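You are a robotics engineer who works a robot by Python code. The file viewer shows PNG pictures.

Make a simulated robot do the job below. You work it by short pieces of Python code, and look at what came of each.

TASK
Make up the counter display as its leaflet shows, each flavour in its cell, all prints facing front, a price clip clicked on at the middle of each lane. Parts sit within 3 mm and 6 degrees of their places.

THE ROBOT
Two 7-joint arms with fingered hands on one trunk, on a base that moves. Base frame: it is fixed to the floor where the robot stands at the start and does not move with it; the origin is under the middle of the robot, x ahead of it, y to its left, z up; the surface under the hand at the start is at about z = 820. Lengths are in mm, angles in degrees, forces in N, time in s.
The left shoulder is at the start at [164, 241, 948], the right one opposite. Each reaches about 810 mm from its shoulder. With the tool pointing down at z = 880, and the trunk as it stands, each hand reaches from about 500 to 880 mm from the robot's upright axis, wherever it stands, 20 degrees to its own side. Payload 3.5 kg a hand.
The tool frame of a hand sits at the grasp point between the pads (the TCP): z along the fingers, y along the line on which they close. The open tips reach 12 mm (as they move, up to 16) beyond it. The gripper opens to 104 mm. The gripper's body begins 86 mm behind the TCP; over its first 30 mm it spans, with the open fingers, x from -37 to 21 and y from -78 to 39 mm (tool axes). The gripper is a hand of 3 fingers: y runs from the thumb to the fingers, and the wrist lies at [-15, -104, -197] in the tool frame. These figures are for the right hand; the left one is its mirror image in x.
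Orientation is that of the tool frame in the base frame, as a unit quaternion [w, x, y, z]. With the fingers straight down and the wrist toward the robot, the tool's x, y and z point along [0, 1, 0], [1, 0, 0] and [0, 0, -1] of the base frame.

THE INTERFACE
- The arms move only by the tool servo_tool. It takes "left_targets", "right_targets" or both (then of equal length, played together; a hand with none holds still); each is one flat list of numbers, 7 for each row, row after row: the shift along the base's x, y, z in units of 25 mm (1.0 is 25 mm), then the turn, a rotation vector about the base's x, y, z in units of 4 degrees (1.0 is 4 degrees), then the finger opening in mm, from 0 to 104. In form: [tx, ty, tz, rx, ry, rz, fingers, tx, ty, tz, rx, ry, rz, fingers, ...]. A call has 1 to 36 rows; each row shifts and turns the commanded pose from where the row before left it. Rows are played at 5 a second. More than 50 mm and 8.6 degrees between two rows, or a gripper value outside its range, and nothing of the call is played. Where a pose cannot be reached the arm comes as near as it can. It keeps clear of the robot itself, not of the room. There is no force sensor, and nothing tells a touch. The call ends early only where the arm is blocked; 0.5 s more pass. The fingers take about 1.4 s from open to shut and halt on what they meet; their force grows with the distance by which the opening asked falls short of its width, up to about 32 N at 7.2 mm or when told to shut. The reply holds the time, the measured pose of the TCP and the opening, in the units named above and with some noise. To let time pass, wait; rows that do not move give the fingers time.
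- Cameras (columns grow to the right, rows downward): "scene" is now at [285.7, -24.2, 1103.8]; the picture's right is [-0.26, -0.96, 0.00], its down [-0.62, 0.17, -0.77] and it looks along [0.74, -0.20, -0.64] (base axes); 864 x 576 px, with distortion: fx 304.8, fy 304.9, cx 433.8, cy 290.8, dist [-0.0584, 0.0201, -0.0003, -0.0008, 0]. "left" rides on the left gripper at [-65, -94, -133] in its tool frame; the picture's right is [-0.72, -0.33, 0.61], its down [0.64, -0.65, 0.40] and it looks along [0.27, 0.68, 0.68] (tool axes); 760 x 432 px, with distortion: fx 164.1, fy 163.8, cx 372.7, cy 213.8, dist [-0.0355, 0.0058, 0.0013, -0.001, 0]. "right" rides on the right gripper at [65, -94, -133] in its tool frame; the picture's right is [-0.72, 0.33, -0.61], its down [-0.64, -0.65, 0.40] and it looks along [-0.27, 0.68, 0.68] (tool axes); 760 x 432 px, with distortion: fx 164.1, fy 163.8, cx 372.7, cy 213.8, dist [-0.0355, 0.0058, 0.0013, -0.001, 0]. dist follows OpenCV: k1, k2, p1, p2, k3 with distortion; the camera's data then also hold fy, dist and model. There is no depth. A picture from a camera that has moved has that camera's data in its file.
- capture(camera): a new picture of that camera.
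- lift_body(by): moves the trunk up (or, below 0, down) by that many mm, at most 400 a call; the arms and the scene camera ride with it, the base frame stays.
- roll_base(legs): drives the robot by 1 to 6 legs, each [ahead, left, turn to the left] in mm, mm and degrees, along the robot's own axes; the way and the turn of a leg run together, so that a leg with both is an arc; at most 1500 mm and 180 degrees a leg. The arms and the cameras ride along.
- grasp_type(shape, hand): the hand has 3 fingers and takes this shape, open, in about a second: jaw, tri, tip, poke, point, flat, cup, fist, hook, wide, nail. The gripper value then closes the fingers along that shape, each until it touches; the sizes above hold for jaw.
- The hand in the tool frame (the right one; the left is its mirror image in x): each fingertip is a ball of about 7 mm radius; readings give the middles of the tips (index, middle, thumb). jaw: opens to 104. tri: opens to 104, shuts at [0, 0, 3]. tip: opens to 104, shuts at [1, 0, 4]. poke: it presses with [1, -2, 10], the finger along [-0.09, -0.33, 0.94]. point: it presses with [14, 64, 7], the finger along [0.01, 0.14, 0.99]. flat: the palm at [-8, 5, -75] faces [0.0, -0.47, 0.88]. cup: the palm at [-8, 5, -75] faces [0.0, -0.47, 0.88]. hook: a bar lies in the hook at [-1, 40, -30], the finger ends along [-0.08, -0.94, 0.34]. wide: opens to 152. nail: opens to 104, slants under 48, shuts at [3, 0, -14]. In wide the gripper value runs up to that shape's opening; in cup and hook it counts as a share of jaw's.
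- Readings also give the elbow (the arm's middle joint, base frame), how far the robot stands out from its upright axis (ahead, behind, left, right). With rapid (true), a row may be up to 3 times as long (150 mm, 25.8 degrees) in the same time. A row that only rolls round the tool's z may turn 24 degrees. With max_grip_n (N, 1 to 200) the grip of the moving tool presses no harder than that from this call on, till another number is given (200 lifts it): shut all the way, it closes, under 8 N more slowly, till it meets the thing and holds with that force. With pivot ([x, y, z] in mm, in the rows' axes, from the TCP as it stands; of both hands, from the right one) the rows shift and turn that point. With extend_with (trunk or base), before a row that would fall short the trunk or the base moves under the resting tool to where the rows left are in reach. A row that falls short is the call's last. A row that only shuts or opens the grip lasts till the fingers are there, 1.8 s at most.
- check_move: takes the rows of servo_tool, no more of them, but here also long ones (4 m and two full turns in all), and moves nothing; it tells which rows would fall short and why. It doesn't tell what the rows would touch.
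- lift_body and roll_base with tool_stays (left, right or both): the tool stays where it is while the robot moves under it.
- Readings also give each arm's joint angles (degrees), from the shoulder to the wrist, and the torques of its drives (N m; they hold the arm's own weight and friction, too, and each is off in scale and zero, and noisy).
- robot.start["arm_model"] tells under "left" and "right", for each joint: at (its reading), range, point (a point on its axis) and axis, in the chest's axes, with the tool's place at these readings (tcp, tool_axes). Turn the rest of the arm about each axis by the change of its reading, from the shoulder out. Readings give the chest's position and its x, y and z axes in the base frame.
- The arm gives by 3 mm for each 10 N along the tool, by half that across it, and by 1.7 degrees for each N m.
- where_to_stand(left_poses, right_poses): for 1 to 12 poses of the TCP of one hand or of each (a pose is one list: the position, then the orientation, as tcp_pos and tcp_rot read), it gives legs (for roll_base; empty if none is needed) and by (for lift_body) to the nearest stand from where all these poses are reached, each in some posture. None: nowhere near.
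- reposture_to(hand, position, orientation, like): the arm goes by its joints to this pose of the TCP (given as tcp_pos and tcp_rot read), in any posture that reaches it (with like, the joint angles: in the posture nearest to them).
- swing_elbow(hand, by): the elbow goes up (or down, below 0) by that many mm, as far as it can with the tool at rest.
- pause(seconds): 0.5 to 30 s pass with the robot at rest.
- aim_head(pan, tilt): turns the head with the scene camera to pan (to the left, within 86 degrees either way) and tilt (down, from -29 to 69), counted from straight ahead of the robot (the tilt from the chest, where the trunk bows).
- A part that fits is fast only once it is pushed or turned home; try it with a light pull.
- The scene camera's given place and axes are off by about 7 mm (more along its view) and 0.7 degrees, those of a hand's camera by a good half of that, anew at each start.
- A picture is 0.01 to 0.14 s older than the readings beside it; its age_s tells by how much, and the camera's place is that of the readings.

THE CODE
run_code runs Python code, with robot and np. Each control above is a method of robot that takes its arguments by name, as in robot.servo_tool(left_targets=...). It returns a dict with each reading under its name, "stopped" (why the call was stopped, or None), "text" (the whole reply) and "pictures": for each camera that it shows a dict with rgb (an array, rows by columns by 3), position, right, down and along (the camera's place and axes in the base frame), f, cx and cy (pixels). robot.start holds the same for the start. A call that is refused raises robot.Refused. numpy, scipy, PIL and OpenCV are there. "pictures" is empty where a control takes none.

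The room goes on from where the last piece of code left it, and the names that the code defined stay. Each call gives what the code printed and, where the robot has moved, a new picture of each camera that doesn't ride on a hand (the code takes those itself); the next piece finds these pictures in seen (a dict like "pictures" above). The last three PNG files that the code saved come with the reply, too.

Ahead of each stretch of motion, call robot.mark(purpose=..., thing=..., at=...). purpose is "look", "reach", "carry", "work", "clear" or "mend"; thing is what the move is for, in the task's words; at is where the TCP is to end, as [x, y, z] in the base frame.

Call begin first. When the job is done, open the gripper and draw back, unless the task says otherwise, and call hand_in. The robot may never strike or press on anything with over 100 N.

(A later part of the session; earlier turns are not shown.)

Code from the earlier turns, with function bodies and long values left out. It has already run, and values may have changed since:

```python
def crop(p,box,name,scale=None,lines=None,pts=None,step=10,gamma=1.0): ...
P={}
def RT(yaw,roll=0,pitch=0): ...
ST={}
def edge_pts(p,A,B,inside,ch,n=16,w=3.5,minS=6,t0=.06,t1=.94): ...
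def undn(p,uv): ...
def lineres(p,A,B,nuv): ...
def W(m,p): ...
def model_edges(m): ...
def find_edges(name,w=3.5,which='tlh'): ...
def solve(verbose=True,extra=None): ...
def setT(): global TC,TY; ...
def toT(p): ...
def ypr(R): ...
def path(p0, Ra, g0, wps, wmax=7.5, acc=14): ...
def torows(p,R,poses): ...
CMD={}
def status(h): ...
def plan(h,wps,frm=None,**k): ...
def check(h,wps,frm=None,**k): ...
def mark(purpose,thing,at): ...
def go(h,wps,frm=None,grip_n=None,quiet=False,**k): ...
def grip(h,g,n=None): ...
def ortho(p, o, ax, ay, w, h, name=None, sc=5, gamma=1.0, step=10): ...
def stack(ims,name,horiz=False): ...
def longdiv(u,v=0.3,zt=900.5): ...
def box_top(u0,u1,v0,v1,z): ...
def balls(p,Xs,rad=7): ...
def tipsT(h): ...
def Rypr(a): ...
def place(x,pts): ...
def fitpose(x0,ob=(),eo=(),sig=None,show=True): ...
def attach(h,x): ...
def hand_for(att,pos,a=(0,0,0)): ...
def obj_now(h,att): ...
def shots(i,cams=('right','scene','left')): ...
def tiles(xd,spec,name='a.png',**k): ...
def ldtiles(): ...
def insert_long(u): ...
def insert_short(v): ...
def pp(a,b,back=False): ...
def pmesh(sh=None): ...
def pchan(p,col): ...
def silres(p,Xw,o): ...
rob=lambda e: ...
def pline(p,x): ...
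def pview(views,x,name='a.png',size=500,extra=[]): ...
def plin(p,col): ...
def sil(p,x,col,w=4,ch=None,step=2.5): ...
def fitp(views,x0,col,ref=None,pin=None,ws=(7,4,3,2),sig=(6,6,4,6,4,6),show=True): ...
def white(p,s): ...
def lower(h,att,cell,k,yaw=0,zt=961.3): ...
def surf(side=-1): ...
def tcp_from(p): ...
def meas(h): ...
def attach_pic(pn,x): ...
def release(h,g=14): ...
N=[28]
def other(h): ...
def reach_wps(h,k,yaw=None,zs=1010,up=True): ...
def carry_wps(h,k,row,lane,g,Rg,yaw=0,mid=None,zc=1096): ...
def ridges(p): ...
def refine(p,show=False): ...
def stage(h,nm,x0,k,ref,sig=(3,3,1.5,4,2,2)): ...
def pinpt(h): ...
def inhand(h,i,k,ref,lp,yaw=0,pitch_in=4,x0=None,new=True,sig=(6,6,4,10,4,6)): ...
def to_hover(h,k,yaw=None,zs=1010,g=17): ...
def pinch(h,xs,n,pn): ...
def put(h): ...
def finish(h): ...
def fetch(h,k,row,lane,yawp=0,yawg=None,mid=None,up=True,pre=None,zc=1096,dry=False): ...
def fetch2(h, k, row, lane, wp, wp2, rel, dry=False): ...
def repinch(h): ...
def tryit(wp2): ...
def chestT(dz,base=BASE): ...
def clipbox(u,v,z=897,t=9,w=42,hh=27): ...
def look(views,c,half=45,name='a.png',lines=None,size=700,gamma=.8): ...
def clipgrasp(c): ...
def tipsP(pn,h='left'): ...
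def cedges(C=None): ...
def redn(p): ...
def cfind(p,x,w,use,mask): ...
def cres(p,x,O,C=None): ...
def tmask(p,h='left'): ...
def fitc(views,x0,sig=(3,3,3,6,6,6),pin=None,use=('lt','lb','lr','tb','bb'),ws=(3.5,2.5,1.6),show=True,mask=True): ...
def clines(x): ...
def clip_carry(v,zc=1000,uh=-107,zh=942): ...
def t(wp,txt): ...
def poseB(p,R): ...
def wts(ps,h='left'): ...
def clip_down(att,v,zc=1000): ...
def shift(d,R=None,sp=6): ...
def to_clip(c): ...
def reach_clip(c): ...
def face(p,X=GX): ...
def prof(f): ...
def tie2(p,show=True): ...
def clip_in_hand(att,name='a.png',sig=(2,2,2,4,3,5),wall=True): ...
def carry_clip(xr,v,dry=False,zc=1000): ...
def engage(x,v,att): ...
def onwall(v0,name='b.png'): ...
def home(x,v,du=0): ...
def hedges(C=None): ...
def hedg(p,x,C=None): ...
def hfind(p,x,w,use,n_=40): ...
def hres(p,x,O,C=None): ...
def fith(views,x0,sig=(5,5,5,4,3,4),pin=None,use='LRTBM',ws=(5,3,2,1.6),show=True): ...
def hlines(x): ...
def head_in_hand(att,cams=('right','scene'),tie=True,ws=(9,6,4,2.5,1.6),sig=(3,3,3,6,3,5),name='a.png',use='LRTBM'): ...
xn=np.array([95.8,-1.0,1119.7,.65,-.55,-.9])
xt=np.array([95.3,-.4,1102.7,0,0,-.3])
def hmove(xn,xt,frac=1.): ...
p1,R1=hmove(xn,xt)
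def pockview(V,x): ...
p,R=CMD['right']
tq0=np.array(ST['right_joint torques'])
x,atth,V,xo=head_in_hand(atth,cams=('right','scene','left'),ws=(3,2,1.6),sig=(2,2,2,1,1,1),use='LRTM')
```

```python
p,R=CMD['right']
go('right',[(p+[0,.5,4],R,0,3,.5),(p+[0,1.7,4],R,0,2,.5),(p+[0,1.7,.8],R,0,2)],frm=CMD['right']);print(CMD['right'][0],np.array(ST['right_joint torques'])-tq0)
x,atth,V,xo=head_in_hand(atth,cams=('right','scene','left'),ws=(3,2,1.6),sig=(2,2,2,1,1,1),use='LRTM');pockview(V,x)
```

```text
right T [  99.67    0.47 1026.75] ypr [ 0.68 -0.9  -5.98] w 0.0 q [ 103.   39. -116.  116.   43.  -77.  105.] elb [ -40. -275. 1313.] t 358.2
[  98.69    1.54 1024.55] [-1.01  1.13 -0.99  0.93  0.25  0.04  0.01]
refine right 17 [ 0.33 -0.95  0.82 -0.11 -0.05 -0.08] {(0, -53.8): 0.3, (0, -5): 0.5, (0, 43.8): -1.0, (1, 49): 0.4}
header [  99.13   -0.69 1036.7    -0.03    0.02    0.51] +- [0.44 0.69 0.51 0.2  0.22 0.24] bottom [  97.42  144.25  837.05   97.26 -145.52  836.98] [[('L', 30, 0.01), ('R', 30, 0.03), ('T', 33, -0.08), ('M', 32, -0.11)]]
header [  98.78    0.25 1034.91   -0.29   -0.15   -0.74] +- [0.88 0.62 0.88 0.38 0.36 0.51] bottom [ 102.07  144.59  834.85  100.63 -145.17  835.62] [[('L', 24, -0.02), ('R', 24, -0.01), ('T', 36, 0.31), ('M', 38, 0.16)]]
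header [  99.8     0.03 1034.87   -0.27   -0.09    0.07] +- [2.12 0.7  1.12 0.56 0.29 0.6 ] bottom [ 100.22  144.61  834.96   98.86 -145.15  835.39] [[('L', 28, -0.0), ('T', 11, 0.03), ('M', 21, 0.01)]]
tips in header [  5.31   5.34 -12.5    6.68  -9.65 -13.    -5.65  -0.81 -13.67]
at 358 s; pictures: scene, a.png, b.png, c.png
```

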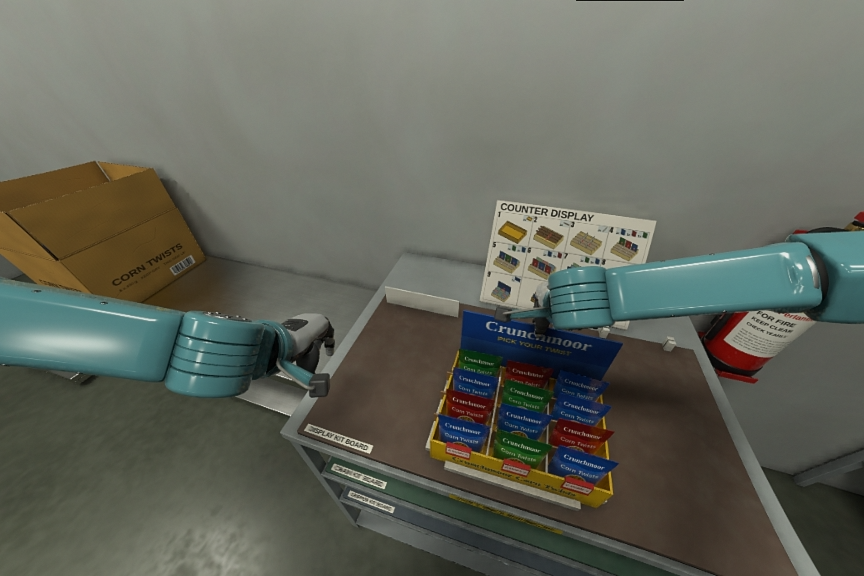

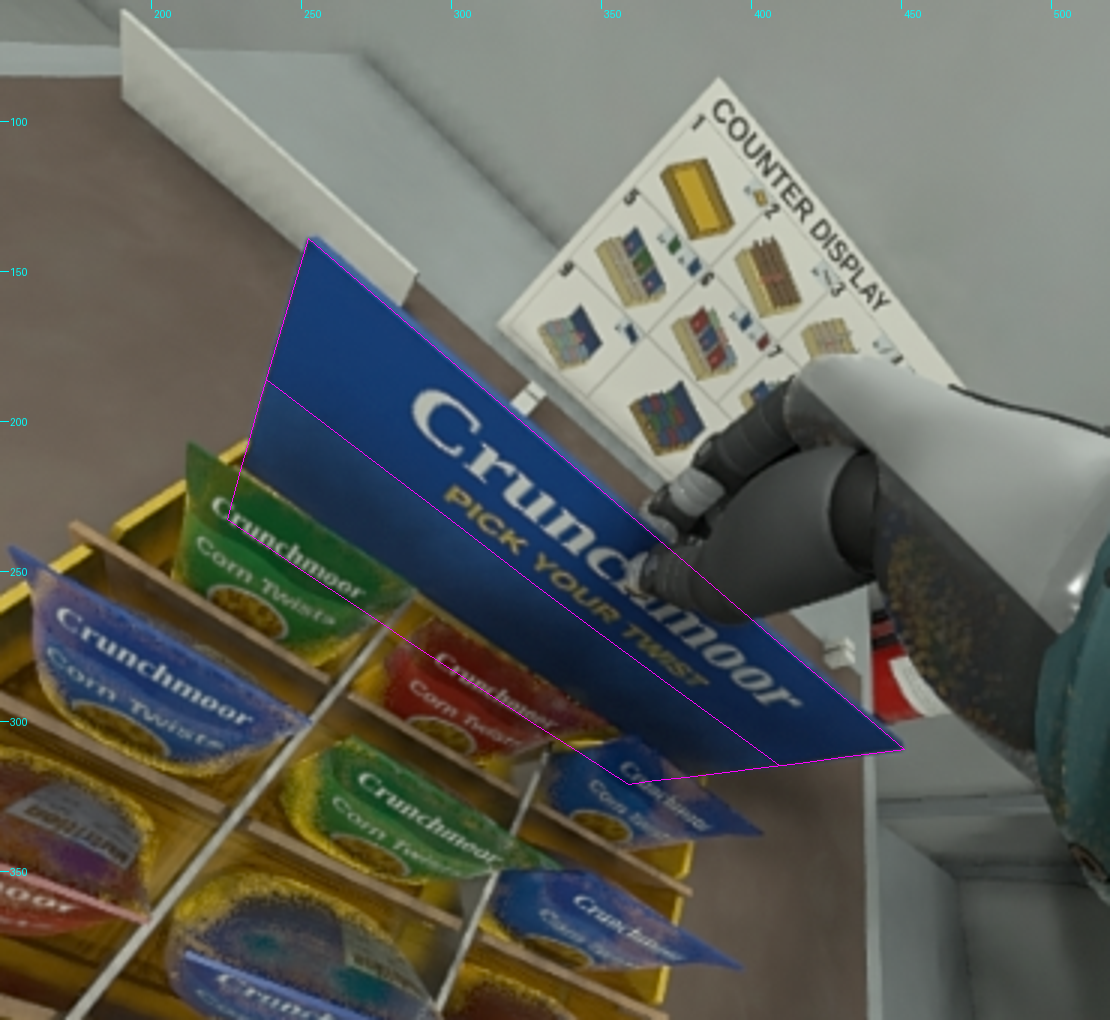

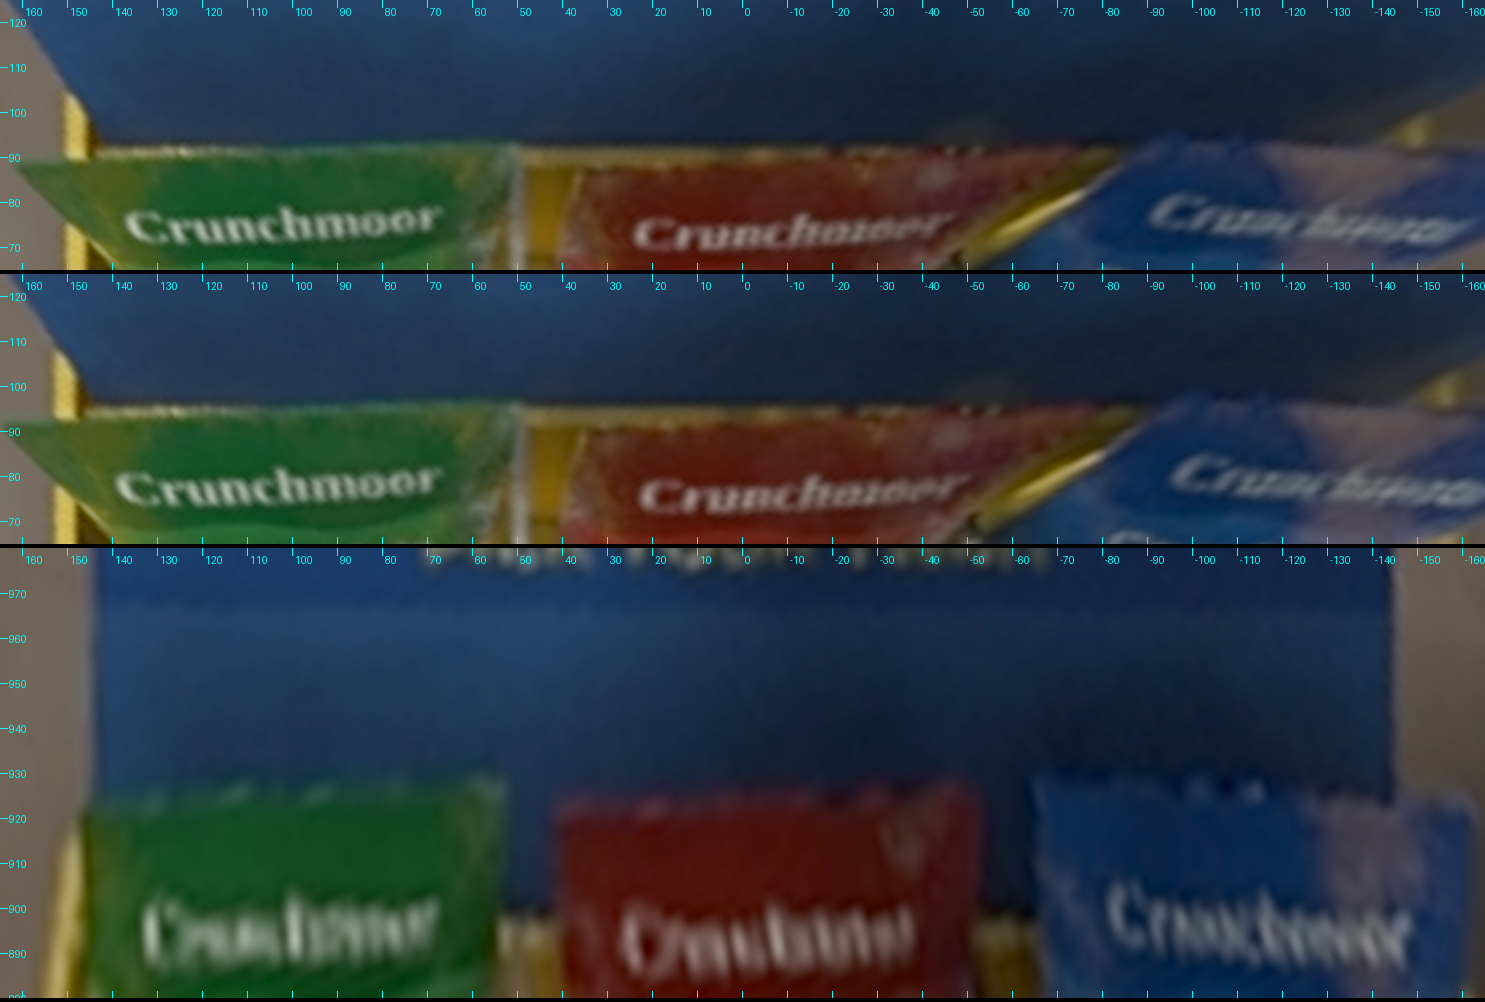

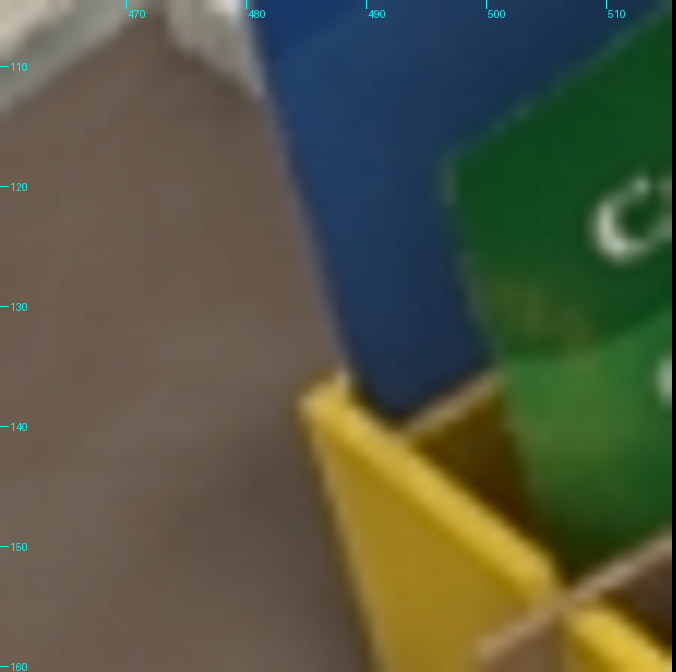

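```python
p,R=CMD['right']
wp=[(p+[0,0,48],R,26,18,14),(np.array([20,-300,1090.]),RT(20,0,-6),60,45)]
mark('clear','header card',wp[-1][0]);grip('right',20)
assert check('right',wp,frm=CMD['right'])
go('right',wp,frm=CMD['right'])
N[0]+=1;V=shots(N[0],('scene','right','left'));V=[refine(v,show=True) for v in V]
for v in V[:2]: fith([v],[99,0,1036,0,0,0],sig=(3,2,1.5,.5,.5,1.5),ws=(3,2,1.6),use='LRTM')
fith(V,[99,0,1036,0,0,0],sig=(3,2,1.5,.5,.5,1.5),ws=(3,2,1.6),use='LRTM')
crop(V[0],(410,185,700,520),'a.png',scale=3,step=50,gamma=.8)
ortho(V[0],(0,0,961.2),(0,1,0),(1,0,0),(160,-160),(-130,90),'b.png',sc=4.5)
crop(V[1],(0,0,760,432),'c.png',scale=2,step=50,gamma=.8)
```

```text
right T [  98.96    0.18 1024.6 ] ypr [ 0.68 -0.9  -5.86] w 20.5 q [ 103.   39. -116.  116.   43.  -77.  106.] elb [ -40. -271. 1314.] t 359.8
  tips [[6.3, 17.9, 3.6], [-13.1, 17.1, 3.8], [0.1, -17.9, 2.7]]
12 rows: every row is in reach
right T [  20.83 -302.71 1090.24] ypr [20.21 -0.12 -6.39] w 58.3 q [ 118.  116. -109.  130.   74.  -56.   14.] elb [-337. -484. 1234.] t 362.6
refine scene 4 [-0.01  0.2  -0.05  0.06  0.01  0.01] {(0, -103): 0.0, (1, -149.1): -0.0, (1, 149.1): -0.0}
refine right 22 [-0.26 -0.27  0.08 -0.04  0.05  0.03] {(0, -103): -0.0, (0, -53.8): 0.4, (0, -5): 0.3, (0, 43.8): -0.5, (1, -149.1): 0.0}
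refine left 6 [ 0.51  0.54  0.04  0.06 -0.09  0.  ] {(0, -103): -0.0, (0, -53.8): -0.2, (1, 149.1): -0.0}
header [  96.03    0.44 1034.75   -0.06   -0.03   -1.78] +- [0.83 0.51 0.78 0.29 0.29 0.51] bottom [ 102.41  145.21  835.08  102.08 -144.55  835.23] [[('L', 24, 0.01), ('R', 24, 0.01), ('T', 40, 0.19), ('M', 40, 0.1)]]
header [  97.94    0.76 1035.52   -0.03   -0.05   -0.23] +- [0.89 0.78 0.89 0.19 0.27 0.36] bottom [  98.81  145.47  835.7    98.66 -144.3   835.95] [[('L', 25, 0.01), ('R', 28, -0.0), ('T', 40, 0.08), ('M', 38, 0.03)]]
header [  97.44    0.39 1035.3    -0.06   -0.1    -0.46] +- [0.35 0.19 0.26 0.09 0.13 0.27] bottom [  99.18  144.92  835.35   98.88 -144.84  835.86] [[('L', 24, -0.07), ('R', 24, 0.0), ('T', 40, 0.66), ('M', 39, -0.02)], [('L', 25, 0.01), ('R', 28, 0.1), ('T', 40, -0.17), ('M', 37, 0.19)], [('L', 28, 0.1), ('T', 11, 0.08), ('M', 22, 0.05)]]
at 363 s; pictures: scene, a.png, b.png, c.png
```

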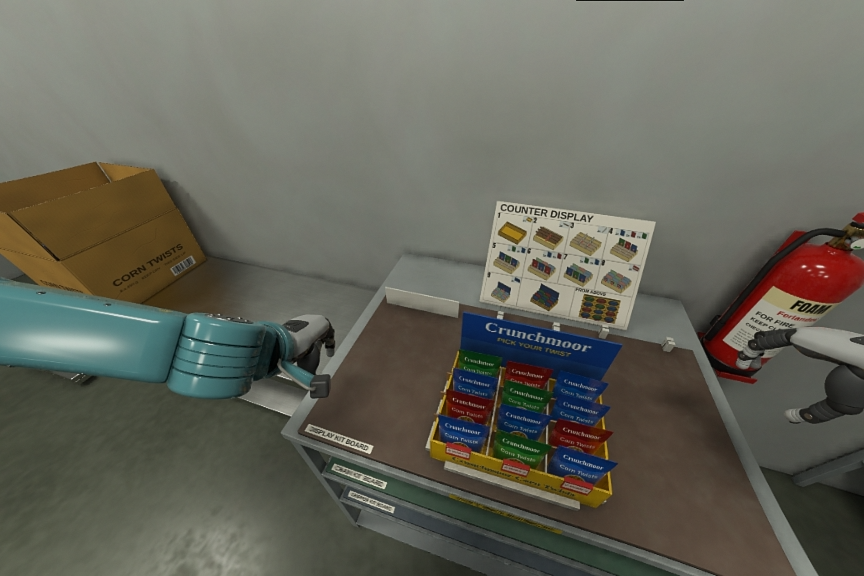

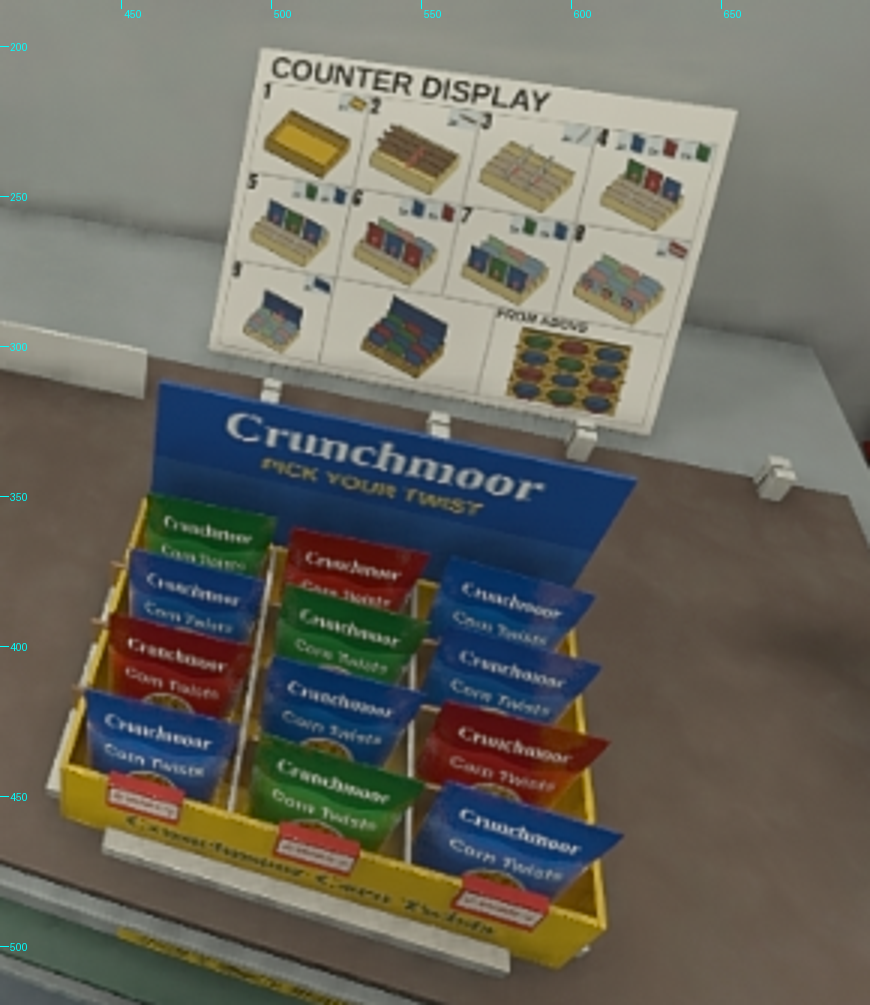

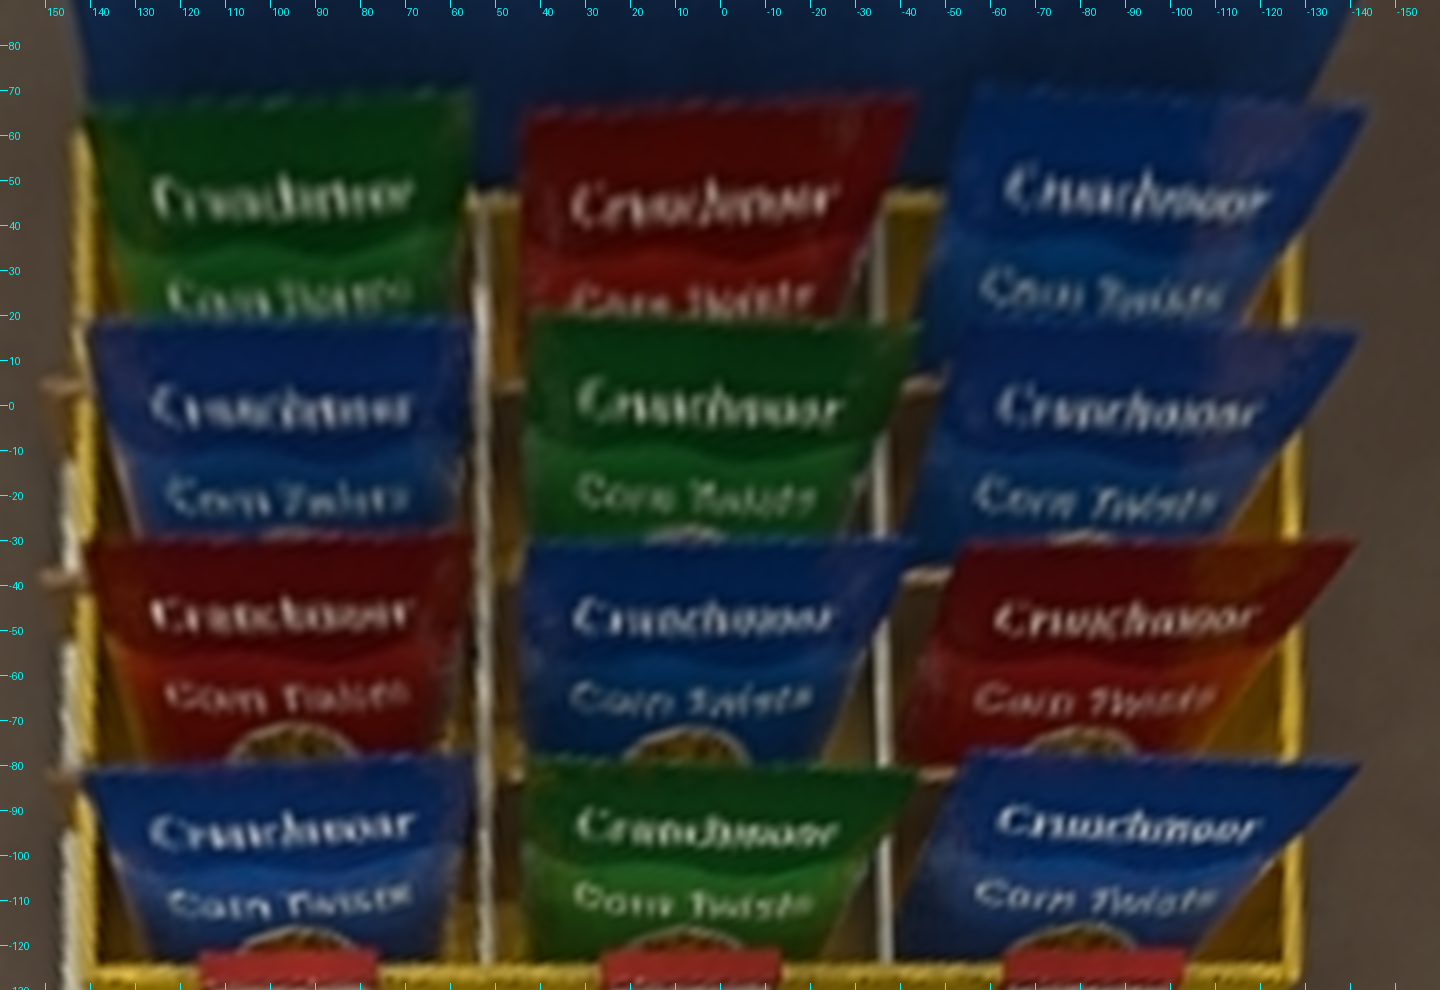

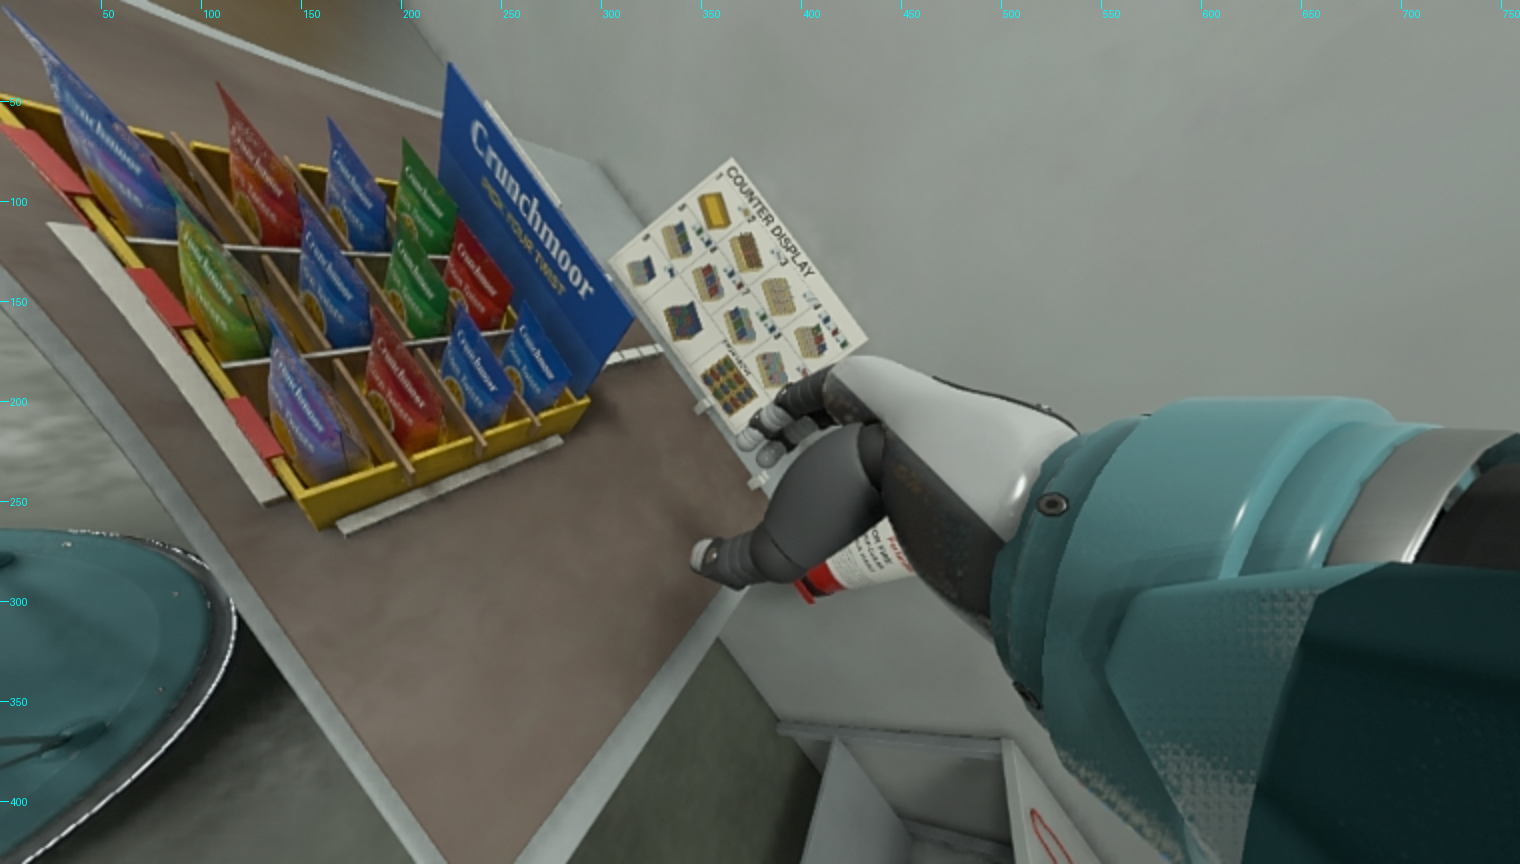

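```python
crop(V[0],(565,280,640,330),'a.png',scale=12,step=50,gamma=.8)
for v0 in (98.1,0,-98.7): fitc([V[0],V[2]],[-103,v0,909.5,0,0,0],sig=(.3,3,3,.5,1,.5),use=('lt','lb','lr','ll'),ws=(2.5,2,1.5),mask=False)
stack([ortho(v,(0,0,906.5),(0,1,0),(1,0,0),(170,-170),(-120,115),sc=2.2,gamma=.7,step=20) for v in (toT(P['right138']) if 'right138' in P else V[0],V[1])],'b.png',True)
ortho(V[1],(0,0,961.2),(0,1,0),(1,0,0),(160,-160),(-100,90),'c.png',sc=4.5,gamma=.8)
print(ST['left_gripper_width'],ST['right_gripper_width'])
```

```text
clip [-102.97   98.74  908.21    0.36   -0.18    0.04] +- [0.15 0.28 0.59 0.21 0.81 0.37] [[('lt', 18, -0.13), ('lb', 18, 0.34), ('lr', 18, 0.18), ('ll', 18, 0.2)], [('lt', 18, 0.23), ('lb', 18, -0.06), ('lr', 8, 0.02), ('ll', 18, -0.03)]]
clip [-103.08   -0.53  908.      0.02   -0.15    0.14] +- [0.29 0.32 0.94 0.46 0.9  0.47] [[('lt', 18, 0.09), ('lb', 18, 0.12), ('lr', 17, 0.15), ('ll', 18, 0.14)], []]
clip [-103.08  -99.61  908.47   -0.28   -0.12    0.14] +- [0.29 0.41 0.91 0.42 0.92 0.46] [[('lt', 18, 0.07), ('lb', 18, 0.08), ('lr', 18, 0.25), ('ll', 18, 0.2)], []]
44.5 58.3
at 363 s; pictures: a.png, b.png, c.png
```

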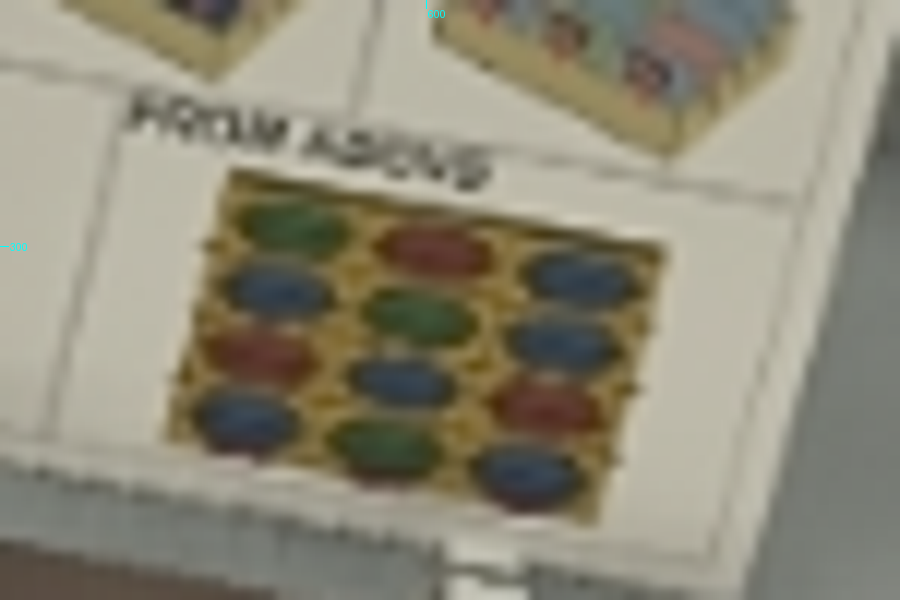

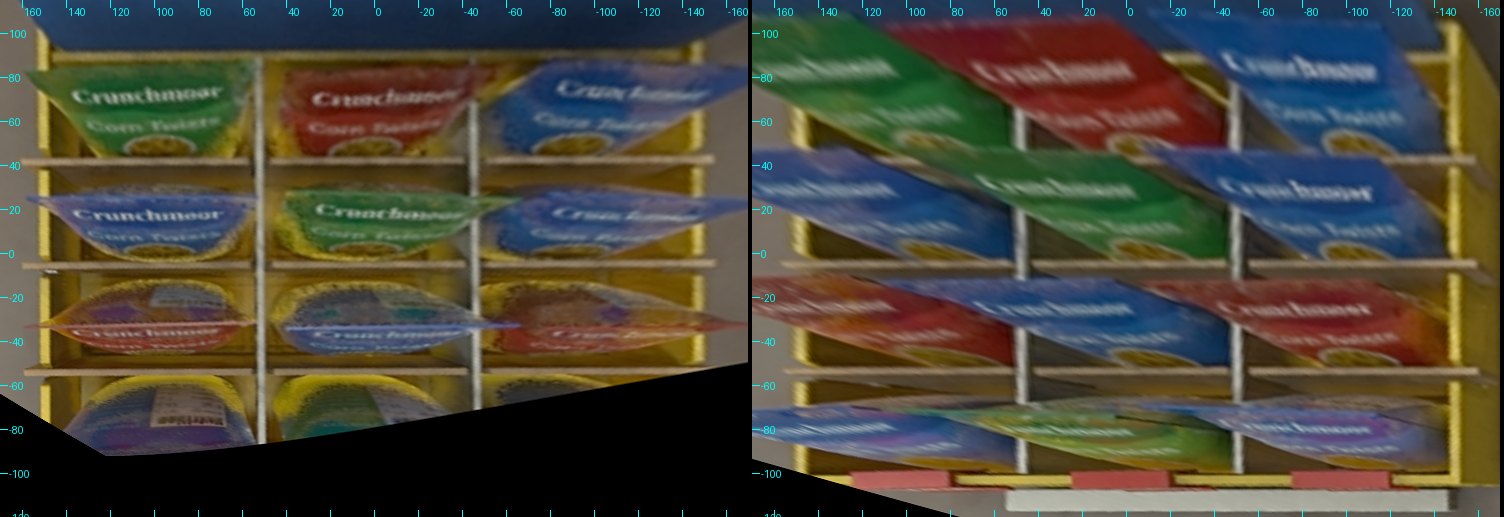

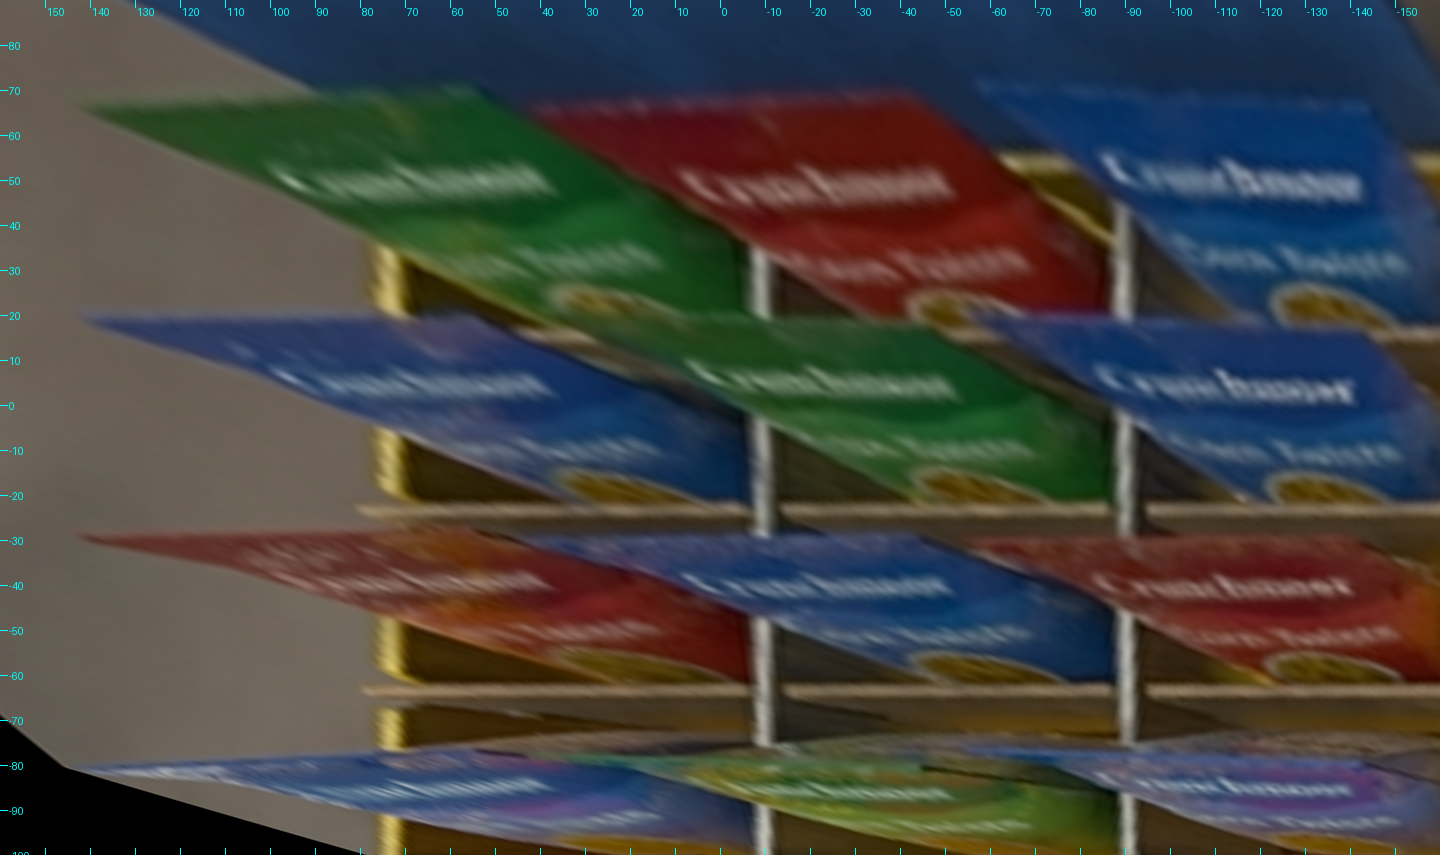

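Request:
hand_in()

```text
Handed in.
```

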